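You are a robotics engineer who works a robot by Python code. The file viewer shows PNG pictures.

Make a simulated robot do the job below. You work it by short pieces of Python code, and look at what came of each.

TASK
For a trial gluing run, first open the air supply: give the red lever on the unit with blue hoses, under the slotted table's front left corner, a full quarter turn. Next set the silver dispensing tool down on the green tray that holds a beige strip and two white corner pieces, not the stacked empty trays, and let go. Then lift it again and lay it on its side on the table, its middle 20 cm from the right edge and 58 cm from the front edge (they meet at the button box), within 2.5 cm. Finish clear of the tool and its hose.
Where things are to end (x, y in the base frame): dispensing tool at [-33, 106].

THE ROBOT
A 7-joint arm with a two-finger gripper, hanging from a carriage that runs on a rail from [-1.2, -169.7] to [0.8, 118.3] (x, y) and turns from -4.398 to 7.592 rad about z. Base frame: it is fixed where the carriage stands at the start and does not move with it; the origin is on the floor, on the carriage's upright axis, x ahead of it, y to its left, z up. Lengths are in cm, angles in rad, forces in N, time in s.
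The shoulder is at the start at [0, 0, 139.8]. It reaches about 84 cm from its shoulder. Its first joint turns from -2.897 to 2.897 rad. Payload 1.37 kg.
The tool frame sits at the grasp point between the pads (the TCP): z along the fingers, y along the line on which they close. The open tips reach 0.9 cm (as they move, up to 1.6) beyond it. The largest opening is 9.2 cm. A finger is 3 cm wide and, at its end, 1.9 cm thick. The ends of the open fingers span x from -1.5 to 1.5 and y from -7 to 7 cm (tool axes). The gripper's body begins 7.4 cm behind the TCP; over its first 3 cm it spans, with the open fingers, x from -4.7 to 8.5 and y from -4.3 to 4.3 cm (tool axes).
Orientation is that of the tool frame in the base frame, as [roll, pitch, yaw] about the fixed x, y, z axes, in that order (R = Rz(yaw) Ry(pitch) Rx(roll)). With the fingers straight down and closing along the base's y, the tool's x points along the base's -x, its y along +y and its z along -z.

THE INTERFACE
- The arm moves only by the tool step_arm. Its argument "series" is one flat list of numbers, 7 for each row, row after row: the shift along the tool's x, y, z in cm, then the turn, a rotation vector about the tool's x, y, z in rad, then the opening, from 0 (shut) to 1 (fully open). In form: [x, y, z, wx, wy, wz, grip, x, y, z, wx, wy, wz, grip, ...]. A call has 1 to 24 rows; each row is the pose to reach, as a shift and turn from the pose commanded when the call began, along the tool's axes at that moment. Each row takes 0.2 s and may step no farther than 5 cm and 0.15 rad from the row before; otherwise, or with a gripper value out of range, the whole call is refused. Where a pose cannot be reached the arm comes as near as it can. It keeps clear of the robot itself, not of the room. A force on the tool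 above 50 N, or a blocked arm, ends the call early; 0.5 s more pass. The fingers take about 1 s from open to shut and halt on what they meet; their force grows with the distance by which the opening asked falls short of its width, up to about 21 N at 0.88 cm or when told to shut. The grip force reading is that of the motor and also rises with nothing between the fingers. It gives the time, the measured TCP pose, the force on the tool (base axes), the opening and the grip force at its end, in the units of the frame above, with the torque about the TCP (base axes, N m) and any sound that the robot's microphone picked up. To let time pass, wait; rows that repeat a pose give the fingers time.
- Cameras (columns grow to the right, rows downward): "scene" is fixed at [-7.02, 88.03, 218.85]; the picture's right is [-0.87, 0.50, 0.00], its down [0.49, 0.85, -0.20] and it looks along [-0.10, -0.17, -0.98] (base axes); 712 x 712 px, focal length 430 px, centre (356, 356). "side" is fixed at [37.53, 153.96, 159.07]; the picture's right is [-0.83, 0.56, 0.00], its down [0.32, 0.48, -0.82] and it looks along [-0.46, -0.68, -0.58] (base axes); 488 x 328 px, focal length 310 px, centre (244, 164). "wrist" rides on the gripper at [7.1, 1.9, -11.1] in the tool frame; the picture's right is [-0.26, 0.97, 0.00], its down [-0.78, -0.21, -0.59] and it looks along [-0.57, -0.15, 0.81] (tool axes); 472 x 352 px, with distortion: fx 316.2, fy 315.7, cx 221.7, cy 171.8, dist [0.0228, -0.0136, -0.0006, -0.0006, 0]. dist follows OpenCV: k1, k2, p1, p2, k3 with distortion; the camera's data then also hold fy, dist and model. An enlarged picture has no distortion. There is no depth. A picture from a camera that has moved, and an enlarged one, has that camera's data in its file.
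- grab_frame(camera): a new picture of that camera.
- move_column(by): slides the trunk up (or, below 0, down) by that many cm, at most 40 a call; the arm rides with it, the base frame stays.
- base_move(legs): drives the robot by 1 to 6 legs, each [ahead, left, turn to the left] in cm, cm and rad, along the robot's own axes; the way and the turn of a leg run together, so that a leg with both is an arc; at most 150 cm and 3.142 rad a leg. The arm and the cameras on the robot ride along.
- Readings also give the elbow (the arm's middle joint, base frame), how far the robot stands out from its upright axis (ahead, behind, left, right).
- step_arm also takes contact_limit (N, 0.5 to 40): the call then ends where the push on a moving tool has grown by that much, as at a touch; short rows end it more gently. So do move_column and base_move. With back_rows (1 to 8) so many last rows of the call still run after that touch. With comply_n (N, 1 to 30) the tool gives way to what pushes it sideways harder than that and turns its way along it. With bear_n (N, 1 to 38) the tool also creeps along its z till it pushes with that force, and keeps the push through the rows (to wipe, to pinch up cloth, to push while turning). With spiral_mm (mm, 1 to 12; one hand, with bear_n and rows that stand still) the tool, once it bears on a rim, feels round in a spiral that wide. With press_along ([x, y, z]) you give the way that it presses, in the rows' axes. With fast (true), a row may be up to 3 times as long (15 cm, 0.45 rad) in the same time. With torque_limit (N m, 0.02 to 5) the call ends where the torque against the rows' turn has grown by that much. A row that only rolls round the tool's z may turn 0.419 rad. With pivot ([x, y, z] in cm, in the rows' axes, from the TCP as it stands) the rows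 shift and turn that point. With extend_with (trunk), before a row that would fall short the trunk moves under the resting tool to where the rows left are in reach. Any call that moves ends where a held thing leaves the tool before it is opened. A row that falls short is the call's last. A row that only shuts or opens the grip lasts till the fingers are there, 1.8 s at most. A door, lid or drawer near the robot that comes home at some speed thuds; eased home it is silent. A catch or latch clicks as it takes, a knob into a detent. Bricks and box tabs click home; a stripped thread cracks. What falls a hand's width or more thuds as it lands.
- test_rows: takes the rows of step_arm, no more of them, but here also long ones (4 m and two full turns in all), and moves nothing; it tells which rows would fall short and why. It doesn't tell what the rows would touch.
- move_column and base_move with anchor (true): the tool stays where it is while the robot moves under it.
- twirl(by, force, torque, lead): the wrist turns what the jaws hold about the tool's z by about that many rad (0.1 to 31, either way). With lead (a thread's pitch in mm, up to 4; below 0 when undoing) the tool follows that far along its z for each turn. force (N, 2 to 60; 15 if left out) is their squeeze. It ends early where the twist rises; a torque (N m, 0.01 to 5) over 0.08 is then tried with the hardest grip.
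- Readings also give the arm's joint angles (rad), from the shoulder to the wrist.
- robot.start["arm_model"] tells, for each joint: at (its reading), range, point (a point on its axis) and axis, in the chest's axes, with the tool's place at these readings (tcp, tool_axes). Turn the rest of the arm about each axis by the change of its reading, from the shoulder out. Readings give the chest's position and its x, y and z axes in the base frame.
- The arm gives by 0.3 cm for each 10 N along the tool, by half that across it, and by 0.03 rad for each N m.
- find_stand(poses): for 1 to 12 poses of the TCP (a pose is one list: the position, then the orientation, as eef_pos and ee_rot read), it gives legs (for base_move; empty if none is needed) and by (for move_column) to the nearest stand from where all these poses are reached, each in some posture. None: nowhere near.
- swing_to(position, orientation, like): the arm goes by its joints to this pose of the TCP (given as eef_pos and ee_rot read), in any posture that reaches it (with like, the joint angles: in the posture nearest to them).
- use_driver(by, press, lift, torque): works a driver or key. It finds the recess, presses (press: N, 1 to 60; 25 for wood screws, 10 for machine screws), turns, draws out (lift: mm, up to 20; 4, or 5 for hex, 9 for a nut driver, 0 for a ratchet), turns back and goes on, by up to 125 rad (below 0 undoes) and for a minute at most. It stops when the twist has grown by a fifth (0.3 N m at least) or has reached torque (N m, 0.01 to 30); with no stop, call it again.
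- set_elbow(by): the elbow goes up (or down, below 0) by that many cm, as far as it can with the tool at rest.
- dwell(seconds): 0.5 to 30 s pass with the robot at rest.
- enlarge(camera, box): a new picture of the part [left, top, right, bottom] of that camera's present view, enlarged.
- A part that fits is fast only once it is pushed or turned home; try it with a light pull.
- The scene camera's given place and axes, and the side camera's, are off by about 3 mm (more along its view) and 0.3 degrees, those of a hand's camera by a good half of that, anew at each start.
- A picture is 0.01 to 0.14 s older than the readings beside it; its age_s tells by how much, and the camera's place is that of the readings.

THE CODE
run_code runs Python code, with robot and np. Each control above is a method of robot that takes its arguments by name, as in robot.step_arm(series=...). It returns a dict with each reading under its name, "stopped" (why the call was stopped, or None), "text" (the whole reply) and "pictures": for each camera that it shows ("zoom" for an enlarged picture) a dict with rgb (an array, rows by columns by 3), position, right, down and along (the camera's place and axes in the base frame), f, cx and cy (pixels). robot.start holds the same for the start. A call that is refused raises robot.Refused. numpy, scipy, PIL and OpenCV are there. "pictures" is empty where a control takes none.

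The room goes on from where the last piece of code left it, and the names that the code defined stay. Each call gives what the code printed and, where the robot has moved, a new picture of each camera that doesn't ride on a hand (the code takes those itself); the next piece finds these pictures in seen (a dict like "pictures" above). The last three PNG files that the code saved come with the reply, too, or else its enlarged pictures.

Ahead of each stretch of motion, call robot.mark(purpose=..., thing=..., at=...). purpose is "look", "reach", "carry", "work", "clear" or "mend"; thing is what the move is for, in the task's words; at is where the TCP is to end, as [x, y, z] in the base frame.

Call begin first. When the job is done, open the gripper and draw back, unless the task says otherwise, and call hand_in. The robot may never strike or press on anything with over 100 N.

Request:
begin()

```text
The code runs in /workdir/runs/start0.
t: 0.0
eef_pos: [35.38, 6.9, 109.65]
ee_rot: [-3.141, -0.002, -3.141]
contact_force: [0.6, -0.3, -0.2]
ft_torque: [0.0, -0.02, -0.02]
width: 9.18
gripper_force: 0.1
joint angles: [-0.361, -0.527, 1.651, 0.887, 0.0, -2.011, 0.361]
elbow: [7.31, 2.7, 122.86]
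trunk travel left (down, up): [-43.7, 22.3]
robot x, y, heading: [-0.41, -0.06, 0.002]
stands out: [40.1, 15.3, 17.2, 9.7]
chest position: [-0.01, -0.06, 139.74]
chest axes: [[1.0, 0.0, 0.0], [0.0, 1.0, 0.0], [0.0, 0.0, 1.0]]
at 0 s; pictures: scene, side
```

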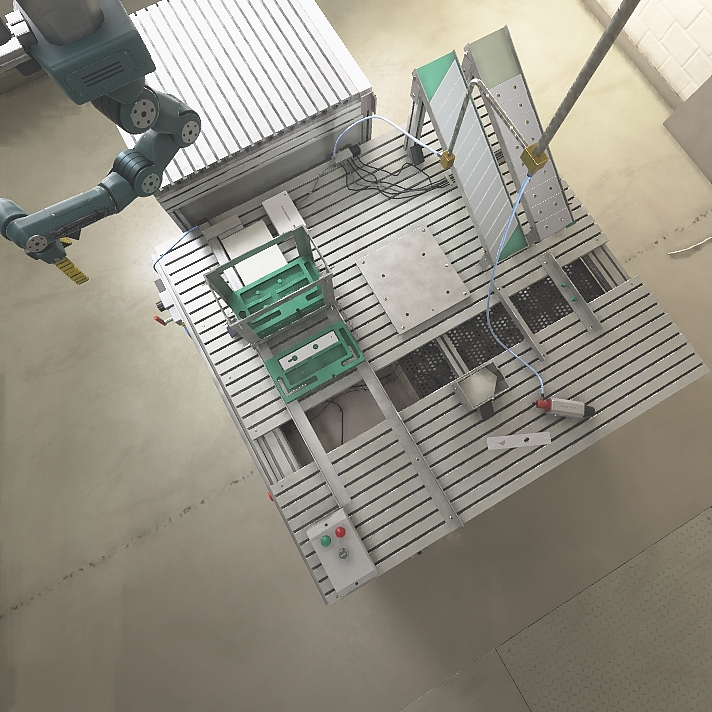

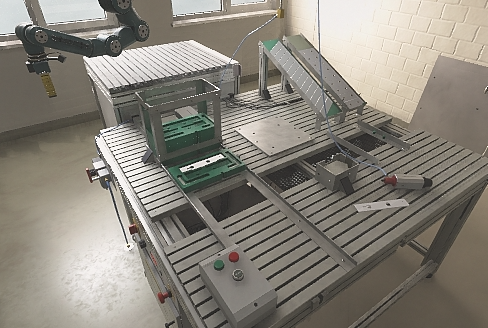

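```python
import json
from PIL import Image
print({k:v for k,v in robot.start.items() if k not in('pictures',)})
for k,v in robot.start['pictures'].items():
    print(k,{a:b for a,b in v.items() if a!='rgb'})
def save(p,name,scale=1):
    im=Image.fromarray(np.asarray(p['rgb']).astype(np.uint8))
    if scale!=1: im=im.resize((int(im.width*scale),int(im.height*scale)),Image.LANCZOS)
    im.save(name)
z1=robot.enlarge(camera='scene',box=[130,250,230,350])['pictures']['zoom']
z2=robot.enlarge(camera='side',box=[70,140,140,210])['pictures']['zoom']
w=robot.grab_frame(camera='wrist')['pictures']['wrist']
print({a:b for a,b in z1.items() if a!='rgb'}, z1['rgb'].shape)
save(z1,'a.png');save(z2,'b.png');save(w,'c.png')
```

```text
{'stopped': None, 'text': 't: 0.0\neef_pos: [35.38, 6.9, 109.65]\nee_rot: [-3.141, -0.002, -3.141]\ncontact_force: [0.6, -0.3, -0.2]\nft_torque: [0.0, -0.02, -0.02]\nwidth: 9.18\ngripper_force: 0.1\njoint angles: [-0.361, -0.527, 1.651, 0.887, 0.0, -2.011, 0.361]\nelbow: [7.31, 2.7, 122.86]\ntrunk travel left (down, up): [-43.7, 22.3]\nrobot x, y, heading: [-0.41, -0.06, 0.002]\nstands out: [40.1, 15.3, 17.2, 9.7]\nchest position: [-0.01, -0.06, 139.74]\nchest axes: [[1.0, 0.0, 0.0], [0.0, 1.0, 0.0], [0.0, 0.0, 1.0]]', 't': 0.0, 'eef_pos': [35.38, 6.9, 109.65], 'ee_rot': [-3.141, -0.002, -3.141], 'contact_force': [0.6, -0.3, -0.2], 'ft_torque': [0.0, -0.02, -0.02], 'width': 9.18, 'gripper_force': 0.1, 'joint angles': [-0.361, -0.527, 1.651, 0.887, 0.0, -2.011, 0.361], 'elbow': [7.31, 2.7, 122.86], 'trunk travel left (down, up)': [-43.7, 22.3], 'robot x, y, heading': [-0.41, -0.06, 0.002], 'stands out': [40.1, 15.3, 17.2, 9.7], 'chest position': [-0.01, -0.06, 139.74], 'chest axes': [[1.0, 0.0, 0.0], [0.0, 1.0, 0.0], [0.0, 0.0, 1.0]], 'arm_model': {'at':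 [-0.36198, -0.52709, 1.65073, 0.88645, 0.0, -2.00992, 0.36198], 'range': [[-2.86234, 2.86234], [-1.15192, 2.16421], [-0.45379, 1.65806], [0.03491, 2.56563], [-2.86234, 2.86234], [-2.00713, 2.00713], [-3.00197, 3.00197]], 'point': [[0.0, 0.0, 9.83], [0.0, 0.0, 0.0], [-7.33, -2.78, -13.47], [7.23, 2.74, -17.05], [16.51, 6.25, -16.26], [35.41, 6.95, -7.84], [35.41, 6.95, -14.84]], 'axis': [[0.0, 0.0, -1.0], [0.3541, -0.9352, 0.0], [0.3541, -0.9352, 0.0], [0.3541, -0.9352, 0.0], [0.8465, 0.3205, 0.4252], [0.3541, -0.9352, 0.0001], [0.0, -0.0001, -1.0]], 'slides': [False, False, False, False, False, False, False], 'tcp': [35.41, 6.95, -30.14], 'tool_axes': [[-1.0, 0.0, 0.0], [0.0, 1.0, -0.0001], [0.0, -0.0001, -1.0]]}}
scene {'position': array([ -7.02,  88.03, 218.85]), 'right': array([-0.8656,  0.5008,  0.    ]), 'down': array([ 0.4905,  0.8478, -0.2018]), 'along': array([-0.101 , -0.1747, -0.9794]), 'f': 430.3, 'cx': 356.0, 'cy': 356.0, 'age_s': 0.139}
wrist {'position': array([ 28.3 ,   8.82, 120.75]), 'right': array([ 0.2627,  0.9649, -0.002 ]), 'down': array([ 0.7802, -0.2111,  0.5889]), 'along': array([ 0.5678, -0.1562, -0.8083]), 'f': 316.2, 'cx': 221.7, 'cy': 171.8, 'fy': 315.7, 'dist': array([ 0.0228, -0.0136, -0.0006, -0.0006,  0.    ]), 'model': 'radial', 'age_s': 0.13}
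side {'position': array([ 37.53, 153.96, 159.07]), 'right': array([-0.8266,  0.5628,  0.    ]), 'down': array([ 0.3245,  0.4766, -0.8171]), 'along': array([-0.4599, -0.6754, -0.5765]), 'f': 310.3, 'cx': 244.0, 'cy': 164.0, 'age_s': 0.123}
{'position': array([ -7.02,  88.03, 218.85]), 'right': array([-0.8656,  0.5008,  0.    ]), 'down': array([ 0.4905,  0.8478, -0.2018]), 'along': array([-0.101 , -0.1747, -0.9794]), 'f': 3063.6, 'cx': 1609.1, 'cy': 754.7, 'age_s': 0.139} (712, 712, 3)
at 0 s; pictures: a.png, b.png, c.png
```

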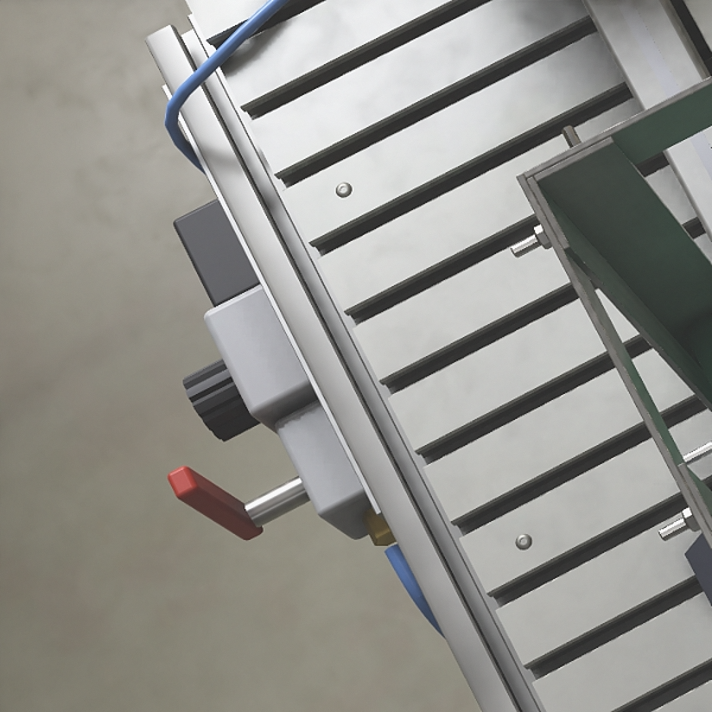

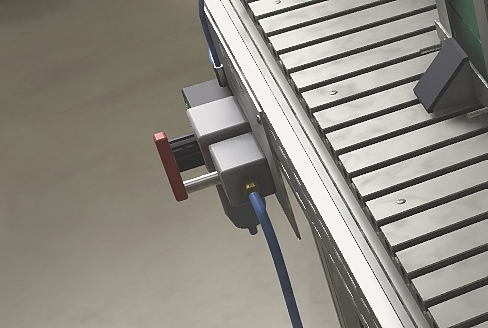

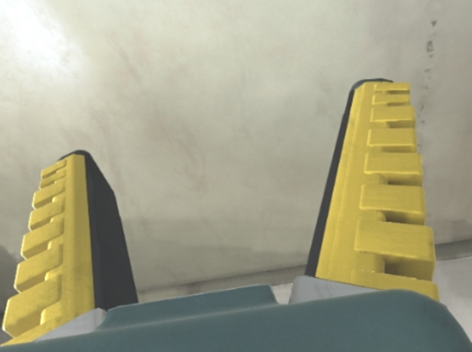

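```python
def ray(p,u,v):
    if 'dist' in p and p.get('dist') is not None:
        import cv2
        K=np.array([[p['f'],0,p['cx']],[0,p.get('fy',p['f']),p['cy']],[0,0,1]])
        x,y=cv2.undistortPoints(np.array([[[u,v]]],float),K,np.array(p['dist'],float))[0,0]
    else:
        x=(u-p['cx'])/p['f'];y=(v-p['cy'])/p['f']
    d=np.array(p['along'])+x*np.array(p['right'])+y*np.array(p['down'])
    return np.array(p['position'],float),d/np.linalg.norm(d)
def tri(*obs):
    A=np.zeros((3,3));b=np.zeros(3);rs=[]
    for p,u,v in obs:
        o,d=ray(p,u,v);M=np.eye(3)-np.outer(d,d);A+=M;b+=M@o;rs.append((o,M))
    X=np.linalg.solve(A,b)
    return X.round(2),[round(float(np.linalg.norm(M@(X-o))),2) for o,M in rs]
def onz(p,u,v,z):
    o,d=ray(p,u,v);return (o+d*(z-o[2])/d[2]).round(2)
def proj(p,X):
    X=np.array(X,float)-p['position']
    z=X@p['along'];return np.array([p['cx']+p['f']*(X@p['right'])/z,p['cy']+p.get('fy',p['f'])*(X@p['down'])/z]).round(1)
def zoom(cam,box): return robot.enlarge(camera=cam,box=box)['pictures']['zoom']
La=zoom('scene',[145,290,195,340]);Lb=zoom('side',[80,160,116,190]);Lc=zoom('side',[70,130,200,328])
save(La,'a.png');save(Lb,'b.png',2);save(Lc,'c.png',2)
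print(Lb['rgb'].shape,Lc['rgb'].shape)
```

```text
(328, 488, 3) (328, 488, 3)
at 0 s; pictures: a.png, b.png, c.png
```

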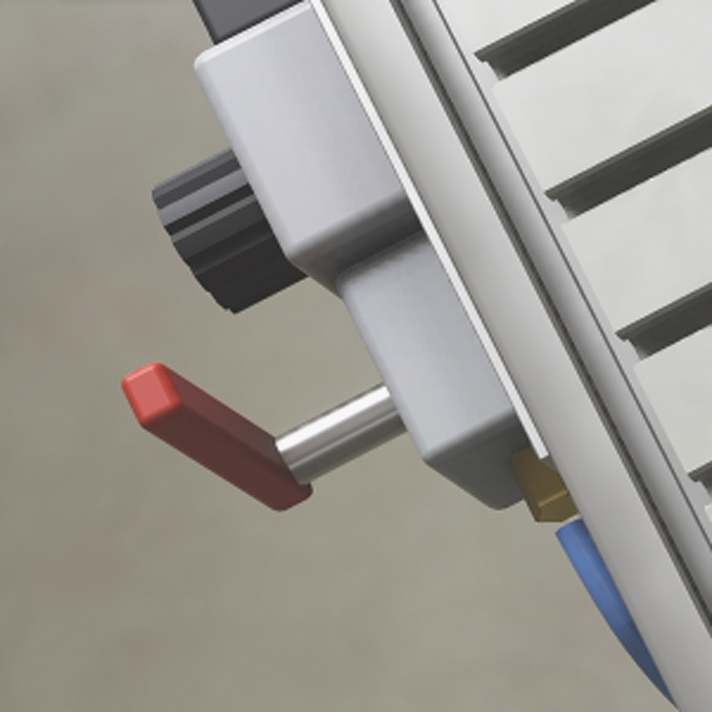

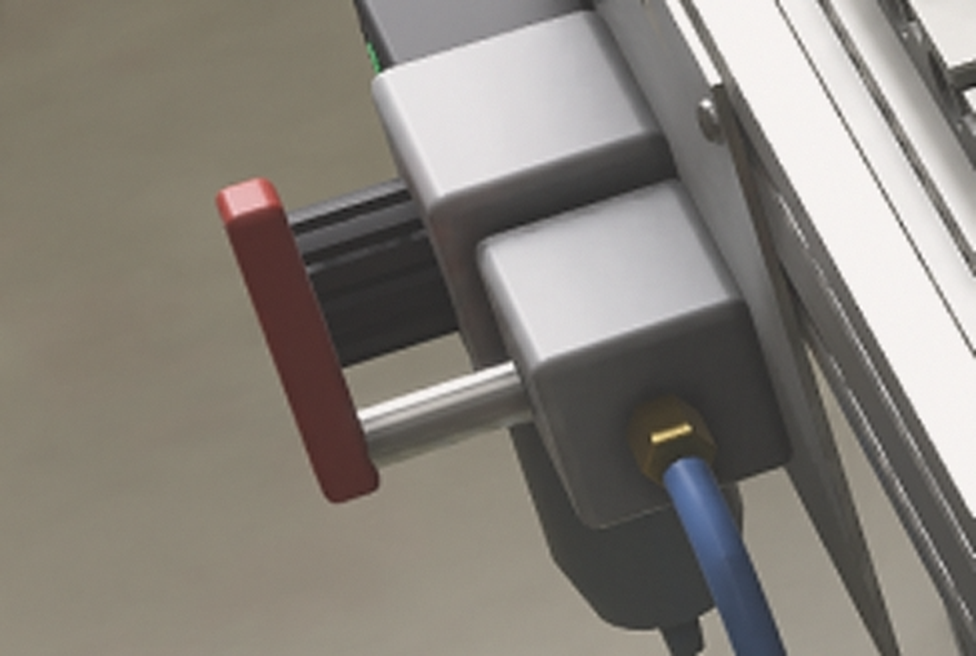

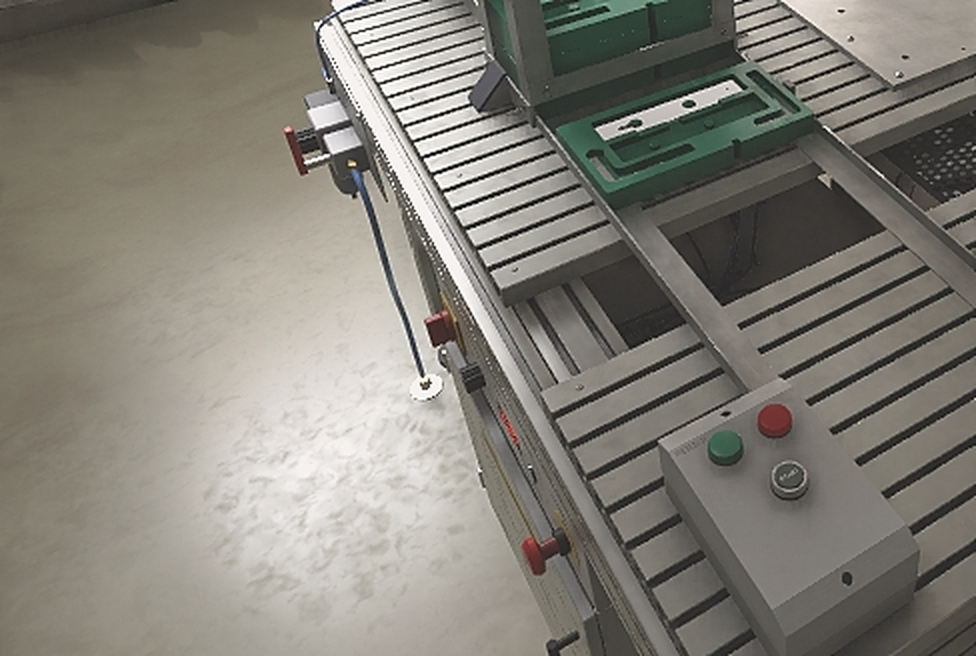

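```python
print('lever top',tri((La,149,392),(Lb,249/2,200/2)))
print('shaft at lever',tri((La,293,461),(Lb,366/2,440/2)))
print('shaft at valve~',tri((La,396,409),(Lb,525/2,391/2)))
print('valve top front corner +y',tri((La,428,460),(Lb,535/2,366/2)))
print('valve top front corner -y',tri((La,338,278),(Lb,480/2,245/2)))
print('reg top front corner +y',tri((La,293,258),(Lb,434/2,205/2)))
print('reg top front corner -y',tri((La,196,60),(Lb,375/2,78/2)))
Ta=zoom('scene',[520,370,610,460]);Tb=zoom('side',[370,160,445,210]);Ra=zoom('scene',[255,305,375,425]);Rb=zoom('side',[160,135,260,202])
save(Ta,'a.png');save(Tb,'b.png',2);save(Ra,'c.png')
```

```text
lever top (array([32.24, 14.47, 72.66]), [0.06, 0.06])
shaft at lever (array([31.64, 14.62, 65.9 ]), [0.03, 0.03])
shaft at valve~ (array([28.48, 14.87, 66.09]), [0.24, 0.24])
valve top front corner +y (array([28.09, 17.42, 68.21]), [0.0, 0.0])
valve top front corner -y (array([28.02, 11.79, 68.04]), [0.04, 0.04])
reg top front corner +y (array([28.58, 11.22, 69.04]), [0.01, 0.01])
reg top front corner -y (array([28.51,  5.06, 68.92]), [0.02, 0.02])
at 0 s; pictures: a.png, b.png, c.png
```

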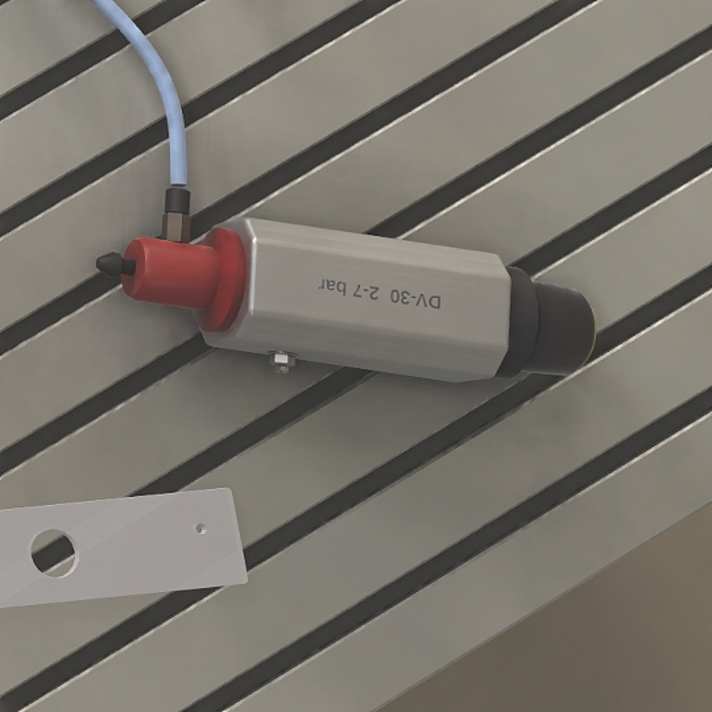

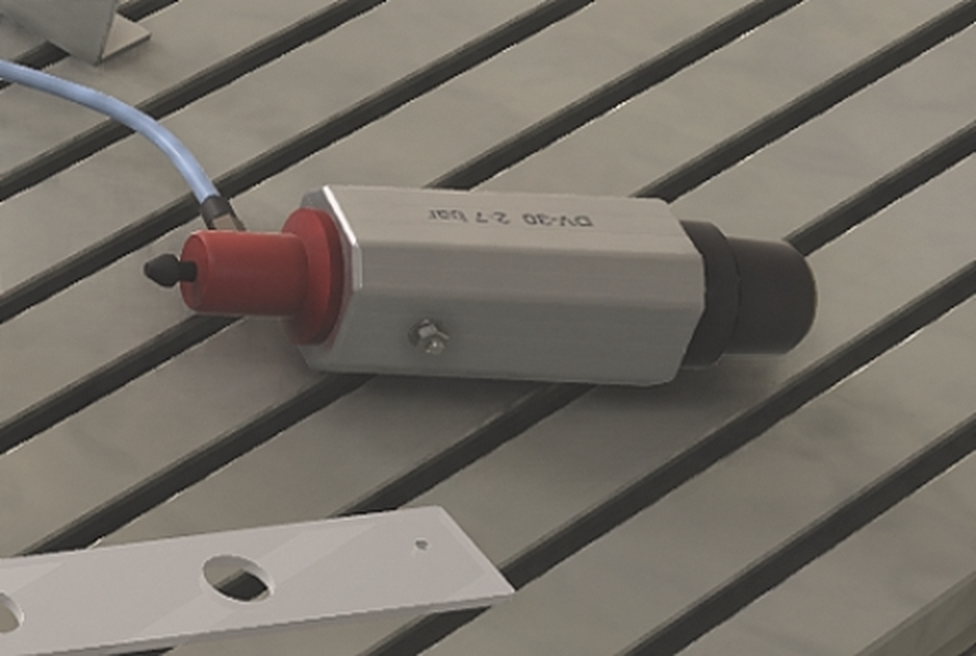

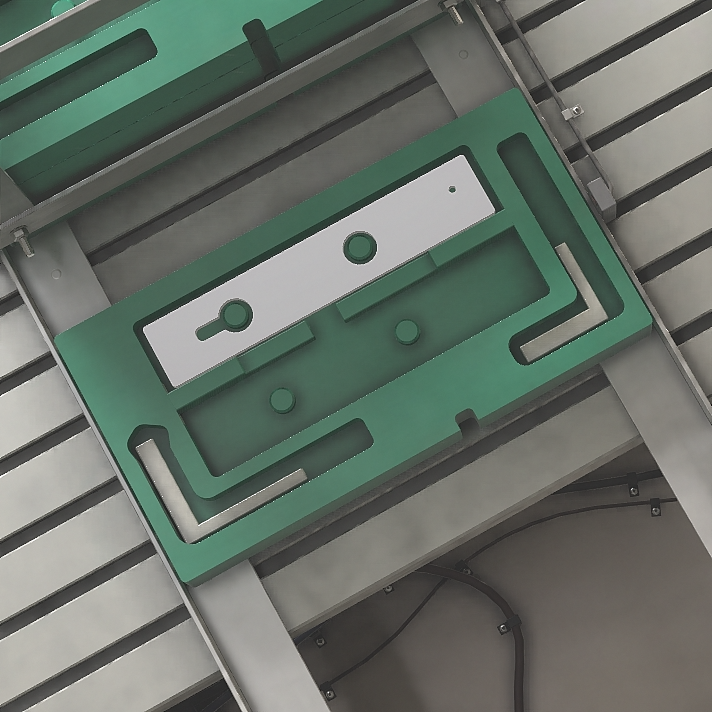

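```python
print('tip',tri((Ta,97,264),(Tb,144/2,269/2)))
print('hex top red end, far',tri((Ta,251,220),(Tb,327/2,187/2)))
print('text DV',tri((Ta,432,302),(Tb,583/2,222/2)))
print('text r',tri((Ta,322,287),(Tb,432/2,215/2)))
print('nut',tri((Ta,282,366),(Tb,436/2,343/2)))
print('strip small hole',tri((Ta,201,528),(Tb,421/2,545/2)))
print('strip corner',tri((Ta,231,488),(Tb,441/2,507/2)))
print('strip corner',tri((Ta,247,582),(Tb,514/2,592/2)))
print('hose conn',tri((Ta,179,186),(Tb,211/2,200/2)))
Ha=zoom('scene',[400,0,712,440]);Hb=zoom('side',[230,0,488,230])
save(Rb,'a.png',2);save(Ha,'b.png');save(Hb,'c.png',2)
```

```text
tip (array([-61.41, 104.79,  83.16]), [0.01, 0.01])
hex top red end, far (array([-67.16, 106.36,  84.78]), [0.19, 0.19])
text DV (array([-70.94, 112.29,  85.6 ]), [0.04, 0.04])
text r (array([-67.5 , 109.62,  85.65]), [0.01, 0.01])
nut (array([-65.49, 111.82,  83.14]), [0.04, 0.04])
strip small hole (array([-59.87, 115.78,  80.96]), [0.02, 0.02])
strip corner (array([-61.84, 115.11,  80.93]), [0.0, 0.0])
strip corner (array([-60.23, 118.42,  80.98]), [0.02, 0.02])
hose conn (array([-66.  , 103.86,  83.24]), [0.01, 0.01])
at 0 s; pictures: a.png, b.png, c.png
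```

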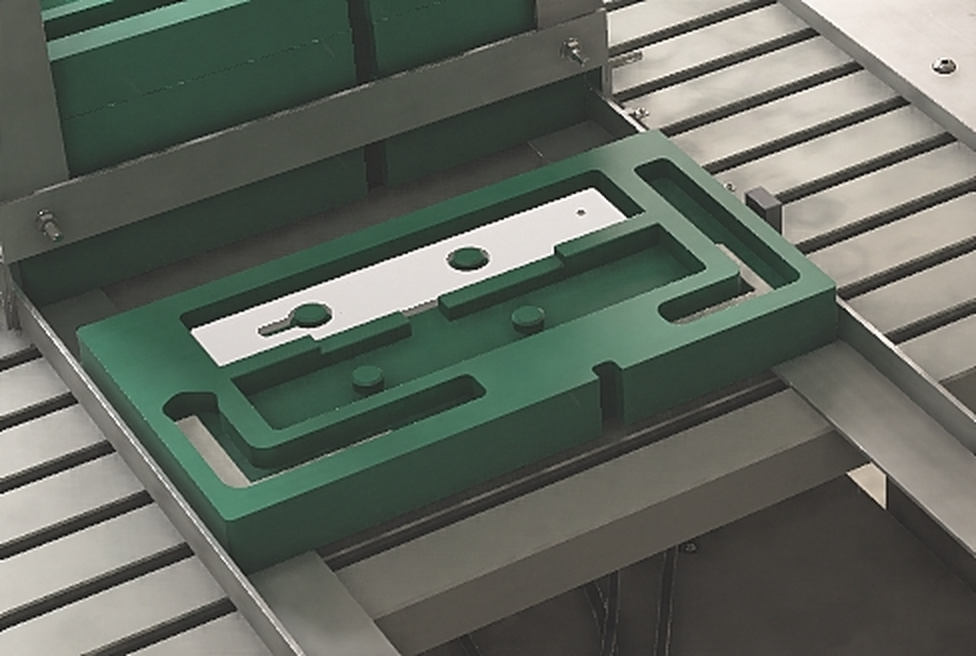

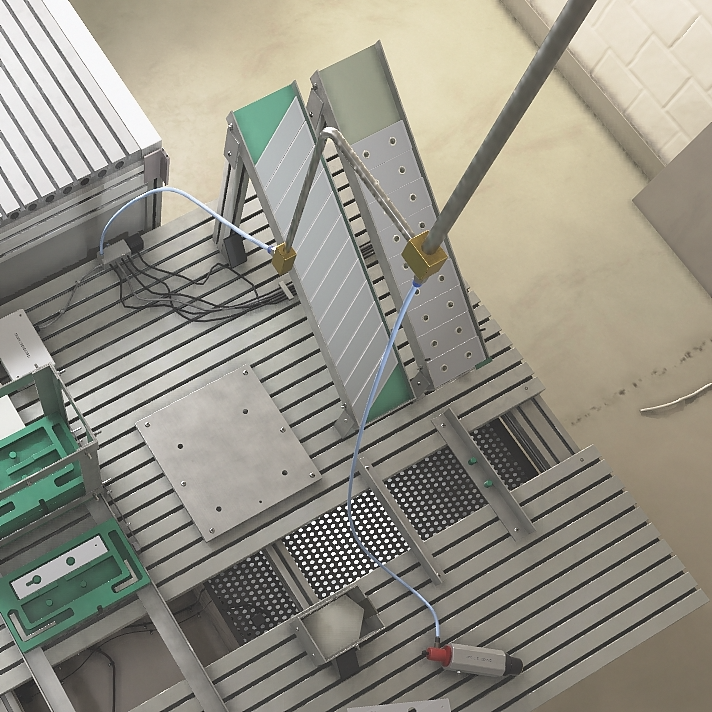

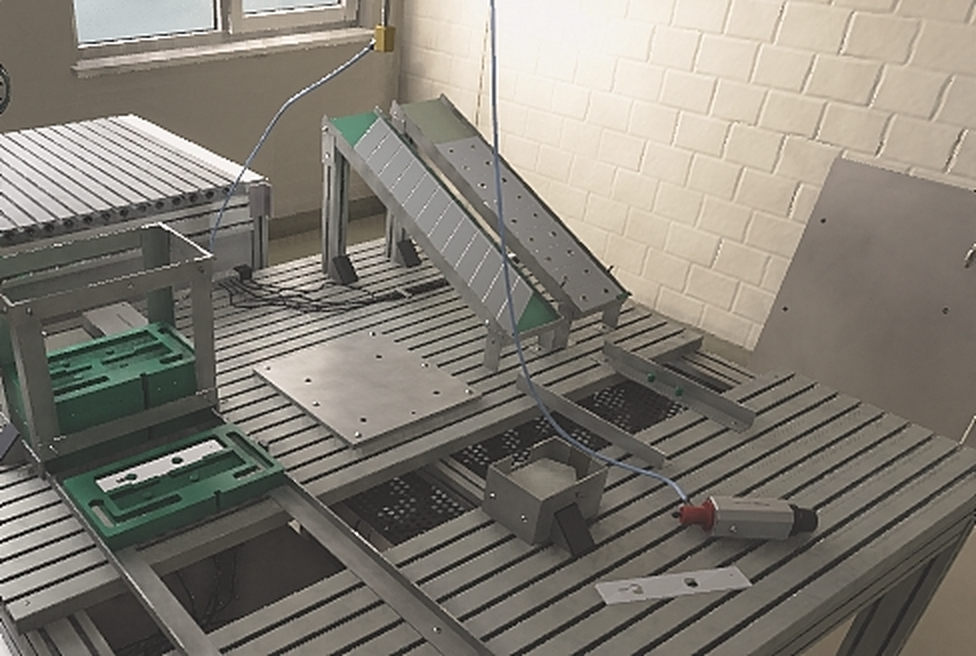

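```python
import cv2
print('tray small hole',tri((Ra,452,189),(Rb,581/2,212/2)))
print('tray pin',tri((Ra,359,246),(Rb,467/2,256/2)))
print('tray pin',tri((Ra,234,314),(Rb,311/2,312/2)))
print('tray pin',tri((Ra,282,400),(Rb,368/2,375/2)))
print('tray pin',tri((Ra,407,331),(Rb,527/2,314/2)))
print('tray corner',tri((Ra,186,573),(Rb,227/2,521/2)))
print('tray corner',tri((Ra,55,336),(Rb,77/2,328/2)))
print('tray corner',tri((Ra,517,87),(Rb,655/2,128/2)))
print('tray corner',tri((Ra,652,321),(Rb,836/2,286/2)))
S=robot.start['pictures']['scene'];D=robot.start['pictures']['side']
print('hanger2',tri((Ha,284,258),(Hb,385/2,39/2)))
for u,v in [(328,604),(709,371),(160,250)]: print(onz(S,u,v,80.8))
Ma=zoom('scene',[190,210,350,370]);Mb=zoom('side',[115,70,255,175])
Ga=zoom('scene',[400,340,580,520]);Gb=zoom('side',[270,140,420,245])
save(Ma,'a.png');save(Mb,'b.png',2)
def ortho(p,z,x0,x1,y0,y1,s=8,name='c.png',step=10):
    # picture: right=+y, down=+x
    ys=np.arange(y0,y1,1/s);xs=np.arange(x0,x1,1/s)
    Y,X=np.meshgrid(ys,xs);P=np.stack([X,Y,np.full_like(X,z)],-1)-p['position']
    d=P@p['along'];u=p['cx']+p['f']*(P@p['right'])/d;v=p['cy']+p['f']*(P@p['down'])/d
    im=cv2.remap(np.asarray(p['rgb']).astype(np.uint8),u.astype(np.float32),v.astype(np.float32),cv2.INTER_LINEAR)
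    for x in range(int(np.ceil(x0/step))*step,int(x1),step):
        cv2.line(im,(0,int((x-x0)*s)),(im.shape[1],int((x-x0)*s)),(255,255,0),1);cv2.putText(im,str(x),(2,int((x-x0)*s)-2),0,0.45,(255,0,0),1)
    for y in range(int(np.ceil(y0/step))*step,int(y1),step):
        cv2.line(im,(int((y-y0)*s),0),(int((y-y0)*s),im.shape[0]),(255,255,0),1);cv2.putText(im,str(y),(int((y-y0)*s)+2,12),0,0.45,(255,0,0),1)
    Image.fromarray(im).save(name);return im
ortho(S,80.8,-115,45,-15,135,s=6);
```

```text
tray small hole (array([-17.26,  54.32,  83.17]), [0.05, 0.05])
tray pin (array([-11.29,  54.58,  83.24]), [0.05, 0.05])
tray pin (array([-3.65, 54.54, 83.27]), [0.11, 0.11])
tray pin (array([-3.62, 59.97, 83.29]), [0.08, 0.08])
tray pin (array([-11.24,  60.03,  83.36]), [0.04, 0.04])
tray corner (array([ 5.31, 65.57, 83.41]), [0.0, 0.0])
tray corner (array([ 5.31, 50.89, 83.9 ]), [0.04, 0.04])
tray corner (array([-23.1 ,  51.27,  83.96]), [0.04, 0.04])
tray corner (array([-22.95,  66.28,  83.81]), [0.06, 0.06])
hanger2 (array([-54.82,  45.4 , 135.71]), [0.1, 0.1])
[ 22.97 123.48  80.8 ]
[-118.14  125.21   80.8 ]
[18.59 -2.8  80.8 ]
at 0 s; pictures: a.png, b.png, c.png
```

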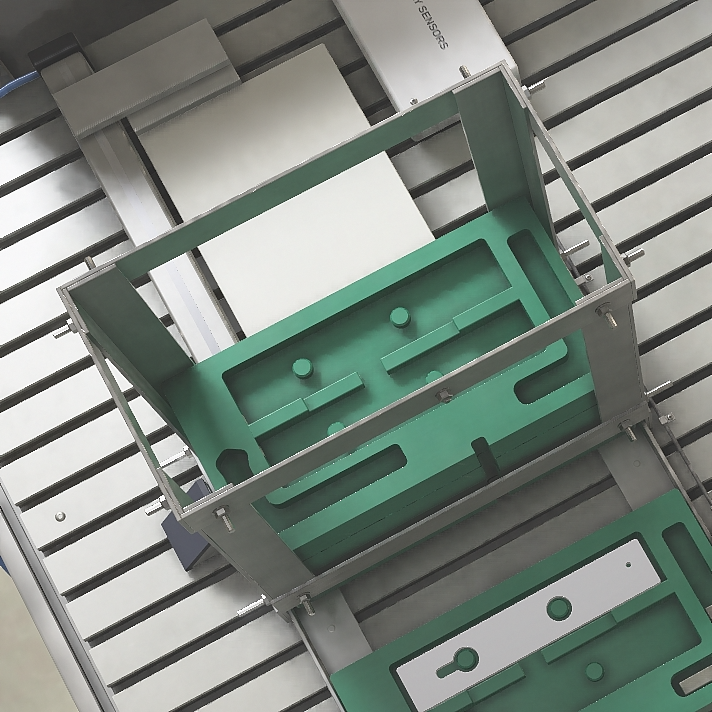

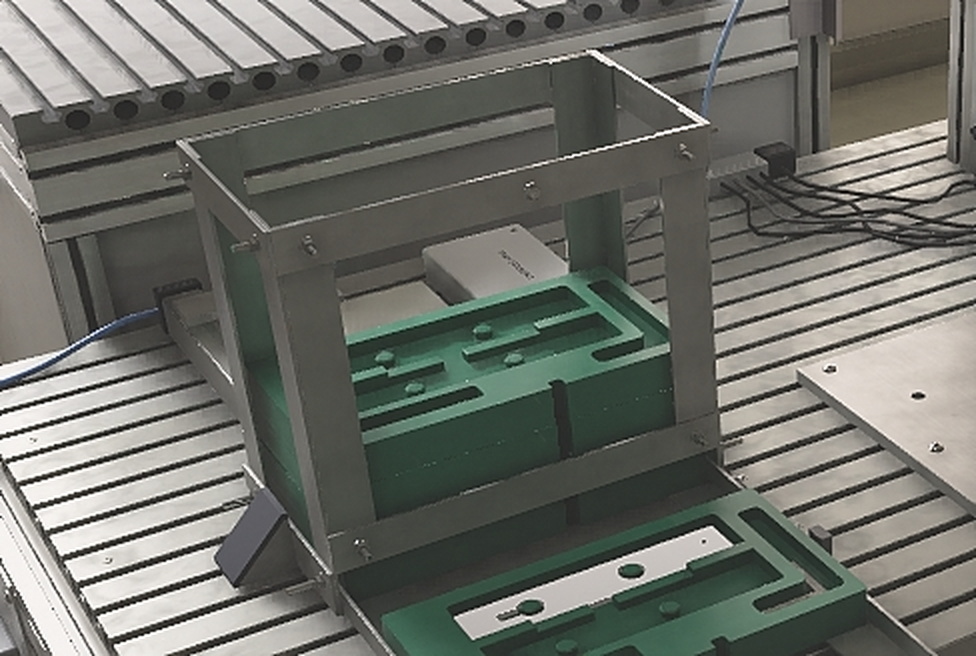

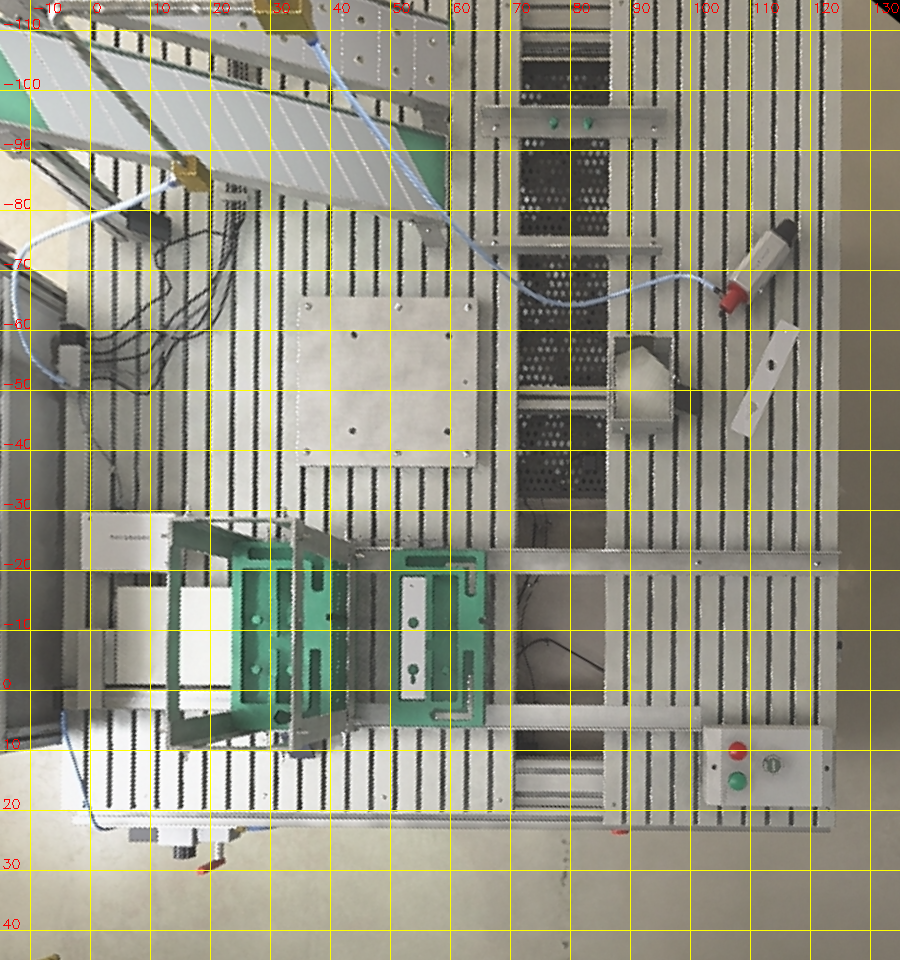

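```python
print('mag top corner',tri((Ma,183,523),(Mb,268/2,232/2)))
print('mag top corner',tri((Ma,633,279),(Mb,708/2,123/2)))
print('mag top corner',tri((Ma,58,289),(Mb,178/2,141/2)))
Ca=zoom('scene',[290,500,410,620]);Cb=zoom('side',[170,240,302,328])
save(Ga,'a.png');save(Gb,'b.png',2);save(Ca,'c.png')
```

```text
mag top corner (array([  6.32,  45.43, 109.45]), [0.01, 0.01])
mag top corner (array([-24.28,  45.39, 109.41]), [0.02, 0.02])
mag top corner (array([  6.23,  28.5 , 109.46]), [0.04, 0.04])
at 0 s; pictures: a.png, b.png, c.png
```

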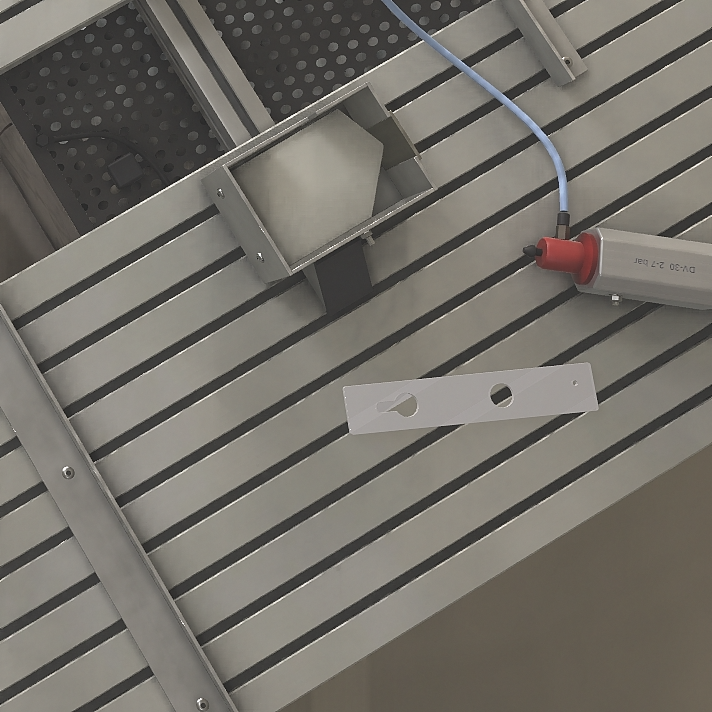

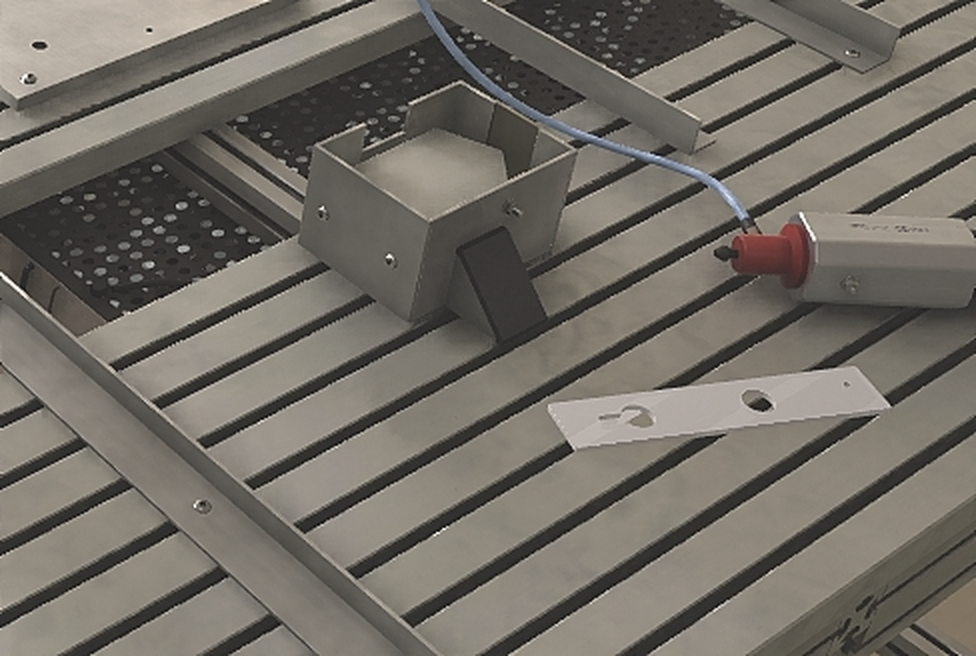

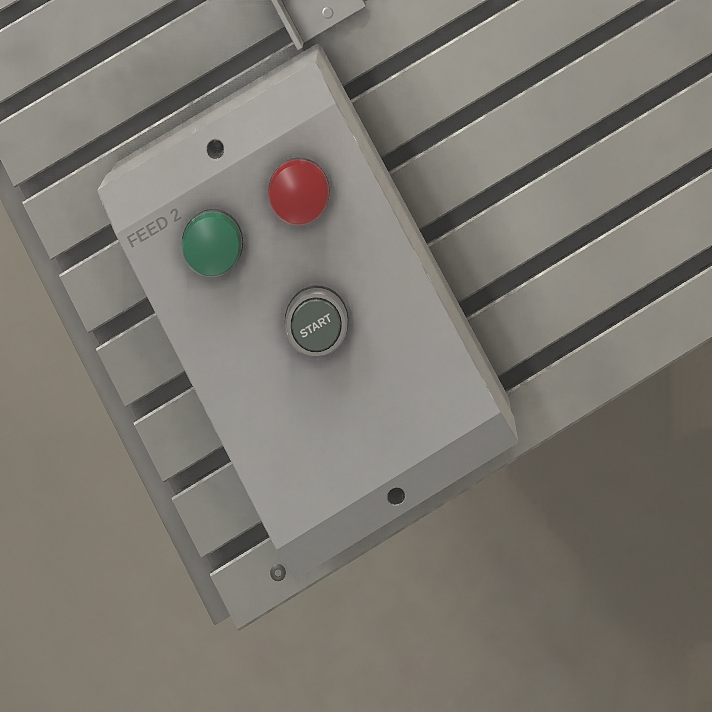

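```python
print('corner slats',onz(Ca,239,629,80.8),'frame',onz(Ca,216,624,78.8),onz(Ca,216,624,80.8), 'edge',onz(Ca,711,337,80.8),onz(Ca,23,201,80.8))
print('right edge',onz(Ga,276,711,80.8),onz(Ga,711,443,80.8))
print('holder',tri((Ga,290,274),(Gb,430/2,222/2)),tri((Ga,436,188),(Gb,577/2,150/2)),tri((Ga,223,165),(Gb,316/2,146/2)),tri((Ga,368,83),(Gb,461/2,81/2)))
print('bracket',onz(Ga,329,315,80.8),onz(Ga,373,290,80.8))
print('strip',[onz(Ga,u,v,80.95) for u,v in[(344,386),(351,434),(590,363),(598,410)]])
print('rail screw',tri((Ga,68,472),(Gb,202/2,506/2)))
print('rail edge',onz(Ga,2,306,83),onz(Ga,236,711,83))
# hose: follow epipolar matches
hs=[(417,285),(400,320),(385,360),(370,402),(357,450),(350,500),(356,535),(380,565),(410,588),(432,610),(438,635)]
hd=np.array([(492,0),(494,60),(496,130),(499,200),(505,260),(513,330),(527,380),(550,420),(580,447),(620,465),(660,477),(678,488),(686,500)])/2
from scipy.interpolate import interp1d
hdi=interp1d(np.arange(len(hd)),hd,axis=0)(np.linspace(0,len(hd)-1,400))
for u,v in hs:
    best=min((tri((Ha,u,v),(Hb,a,b)) for a,b in hdi),key=lambda t:t[1][0])
    print((u,v),best)
for z in (150,160,165,170): print(z,onz(Ha,424,257,z),onz(Ha,417,285,z))
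T2=zoom('scene',[530,375,600,445])
ortho(T2,85.6,-82,-56,98,124,s=30,name='a.png',step=2);
ortho(T2,83.2,-82,-56,98,124,s=30,name='b.png',step=2);
ortho(Ra,83.85,-26,8,46,70,s=25,name='c.png',step=2);
```

```text
corner slats [ 22.66 124.28  80.8 ] frame [ 23.97 124.03  78.8 ] [ 23.53 123.52  80.8 ] edge [ -4.5 124.5  80.8] [ 22.43 101.47  80.8 ]
right edge [-25.74 124.67  80.8 ] [-66.54 125.07  80.8 ]
holder (array([-42.94,  96.75,  88.46]), [0.07, 0.07]) (array([-56.27,  96.85,  88.51]), [0.06, 0.06]) (array([-43.09,  87.13,  88.39]), [0.08, 0.08]) (array([-56.29,  87.35,  88.57]), [0.06, 0.06])
bracket [-45.91 101.53  80.8 ] [-50.08 101.64  80.8 ]
strip [array([-43.8 , 106.79,  80.95]), array([-42.21, 110.19,  80.95]), array([-61.8 , 115.12,  80.95]), array([-60.22, 118.45,  80.95])]
rail screw (array([-21.31, 101.48,  80.93]), [0.04, 0.04])
rail edge [-23.27  87.76  83.  ] [-22.82 122.57  83.  ]
(417, 285) (array([-151.14,   16.15,   22.07]), [0.0, 0.0])
(400, 320) (array([-123.46,   31.41,   46.  ]), [0.02, 0.02])
(385, 360) (array([-55.69,  65.67, 139.58]), [0.0, 0.0])
(370, 402) (array([-58.06,  66.38, 126.73]), [0.0, 0.0])
(357, 450) (array([-56.56,  70.01, 118.37]), [0.02, 0.02])
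(350, 500) (array([-46.39,  77.42, 129.27]), [0.0, 0.0])
(356, 535) (array([-60.73,  79.18,  90.07]), [0.01, 0.01])
(380, 565) (array([-64.28,  86.26,  83.24]), [0.01, 0.01])
(410, 588) (array([-67.28,  93.14,  82.12]), [0.03, 0.03])
(432, 610) (array([-68.25,  98.96,  82.78]), [0.01, 0.01])
(438, 635) (array([-66.3 , 103.61,  83.07]), [0.0, 0.0])
150 [-60.11  60.39 150.  ] [-57.44  62.88 150.  ]
160 [-52.4   64.41 160.  ] [-50.12  66.53 160.  ]
165 [-48.55  66.41 165.  ] [-46.46  68.36 165.  ]
170 [-44.69  68.42 170.  ] [-42.8   70.18 170.  ]
at 0 s; pictures: a.png, b.png, c.png
```

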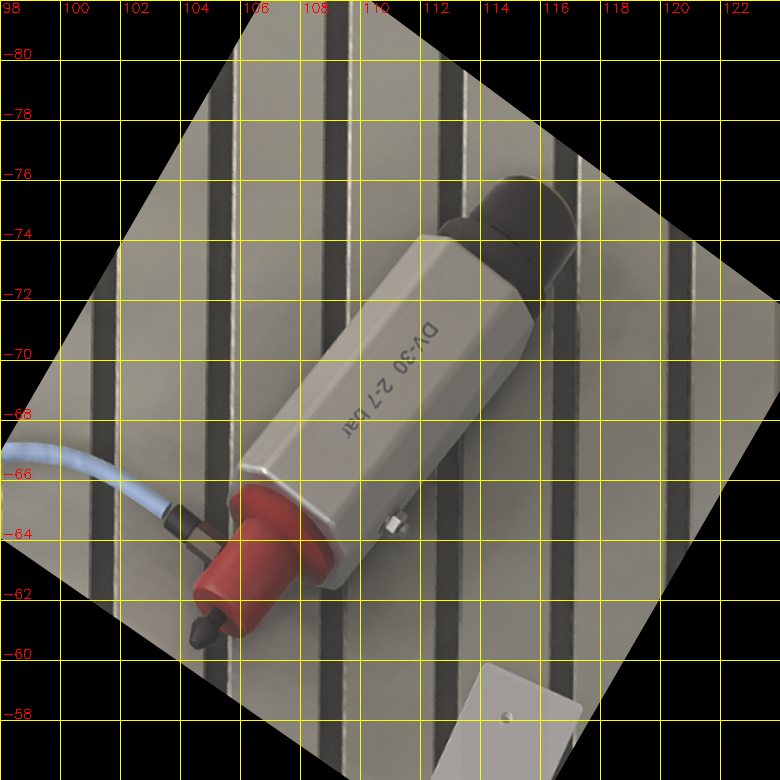

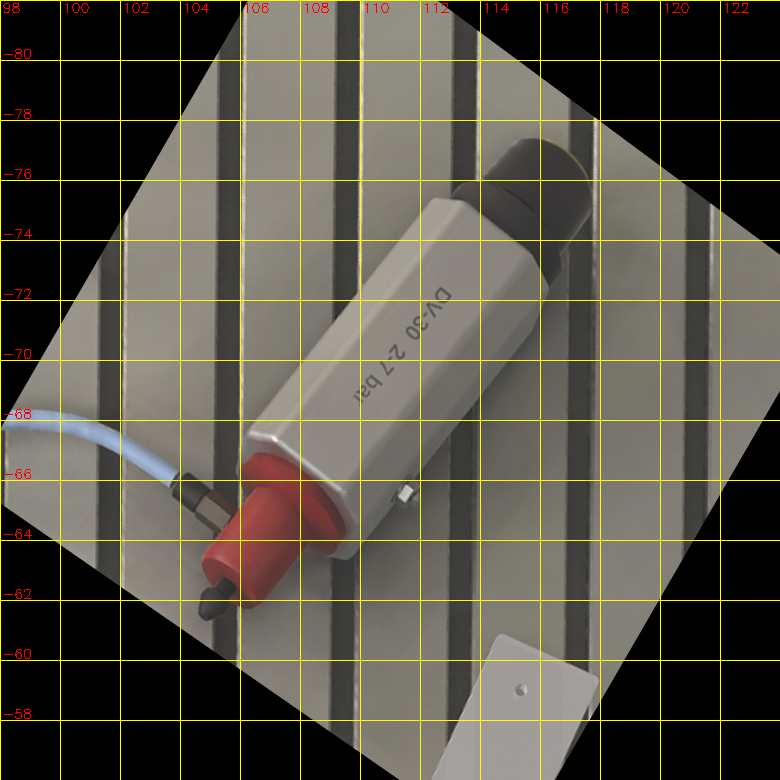

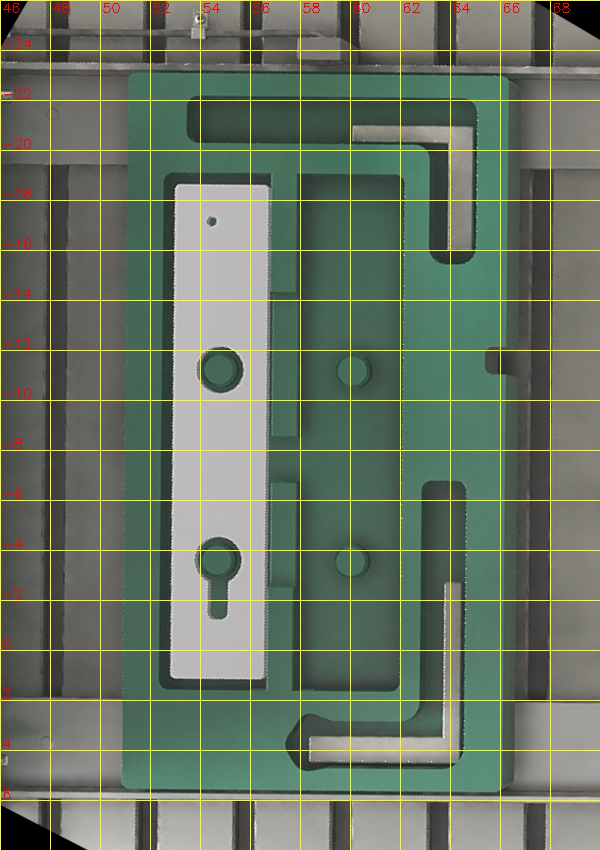

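```python
def onplane(p,u,v,ax,val):
    o,d=ray(p,u,v);return (o+d*(val-o[ax])/d[ax]).round(2)
print('knob front centre',onplane(La,194,252,1,8.14),onplane(La,194,252,2,66))
print('lever top corners',[onz(La,u,v,72.6) for u,v in[(122,378),(158,362),(180,405),(143,428)]])
print('lever bottom',tri((La,280,511),(Lb,332/2,503/2)),tri((La,312,494),(Lb,380/2,488/2)))
Oa=zoom('scene',[100,0,400,260]);Ob=zoom('side',[60,20,260,154])
Aa=zoom('scene',[0,0,300,300]);Ab=zoom('side',[0,0,170,114])
save(Aa,'a.png');save(Ab,'b.png',2);save(Ob,'c.png',2)
from scipy.spatial.transform import Rotation as Rot
AM=robot.start['arm_model']
def fk(q,chest=(0,0,139.74),head=0.0):
    R=np.eye(3);t=np.zeros(3);pts=[]
    for i in range(7):
        p=np.array(AM['point'][i]);a=np.array(AM['axis'][i]);a=a/np.linalg.norm(a)
        pts.append(R@p+t)
        Ri=Rot.from_rotvec(a*(q[i]-AM['at'][i])).as_matrix()
        t=R@(p-Ri@p)+t;R=R@Ri
    tcp=R@np.array(AM['tcp'])+t;Rt=R@np.array(AM['tool_axes']).T
    H=Rot.from_euler('z',head).as_matrix();c=np.array(chest)
    return H@tcp+c,H@Rt,np.array([H@p+c for p in pts])
print(fk(robot.start['joint angles']))
```

```text
knob front centre [31.52  8.14 65.86] [31.48  8.21 66.  ]
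lever top corners [array([32.74, 13.75, 72.6 ]), array([31.8 , 13.82, 72.6 ]), array([31.79, 15.11, 72.6 ]), array([32.83, 15.19, 72.6 ])]
lever bottom (array([32.73, 15.26, 65.03]), [0.02, 0.02]) (array([31.77, 15.29, 65.04]), [0.07, 0.07])
(array([ 35.40773306,   6.91187479, 109.63023574]), array([[-9.99999987e-01,  8.73168235e-08, -1.59142067e-04],
       [ 1.12786156e-07,  9.99999992e-01, -1.60041487e-04],
       [ 1.59142050e-04, -1.60041503e-04, -9.99999980e-01]]), array([[  0.        ,   0.        , 149.57      ],
       [  0.        ,   0.        , 139.74      ],
       [ -7.33158668,  -2.77238709, 126.2692945 ],
       [  7.23502073,   2.73379629, 122.69490039],
       [ 16.51777966,   6.23444485, 123.49392873],
       [ 35.41128124,   6.91321372, 131.93023542],
       [ 35.41016793,   6.91279343, 124.93023552]]))
at 0 s; pictures: a.png, b.png, c.png
```

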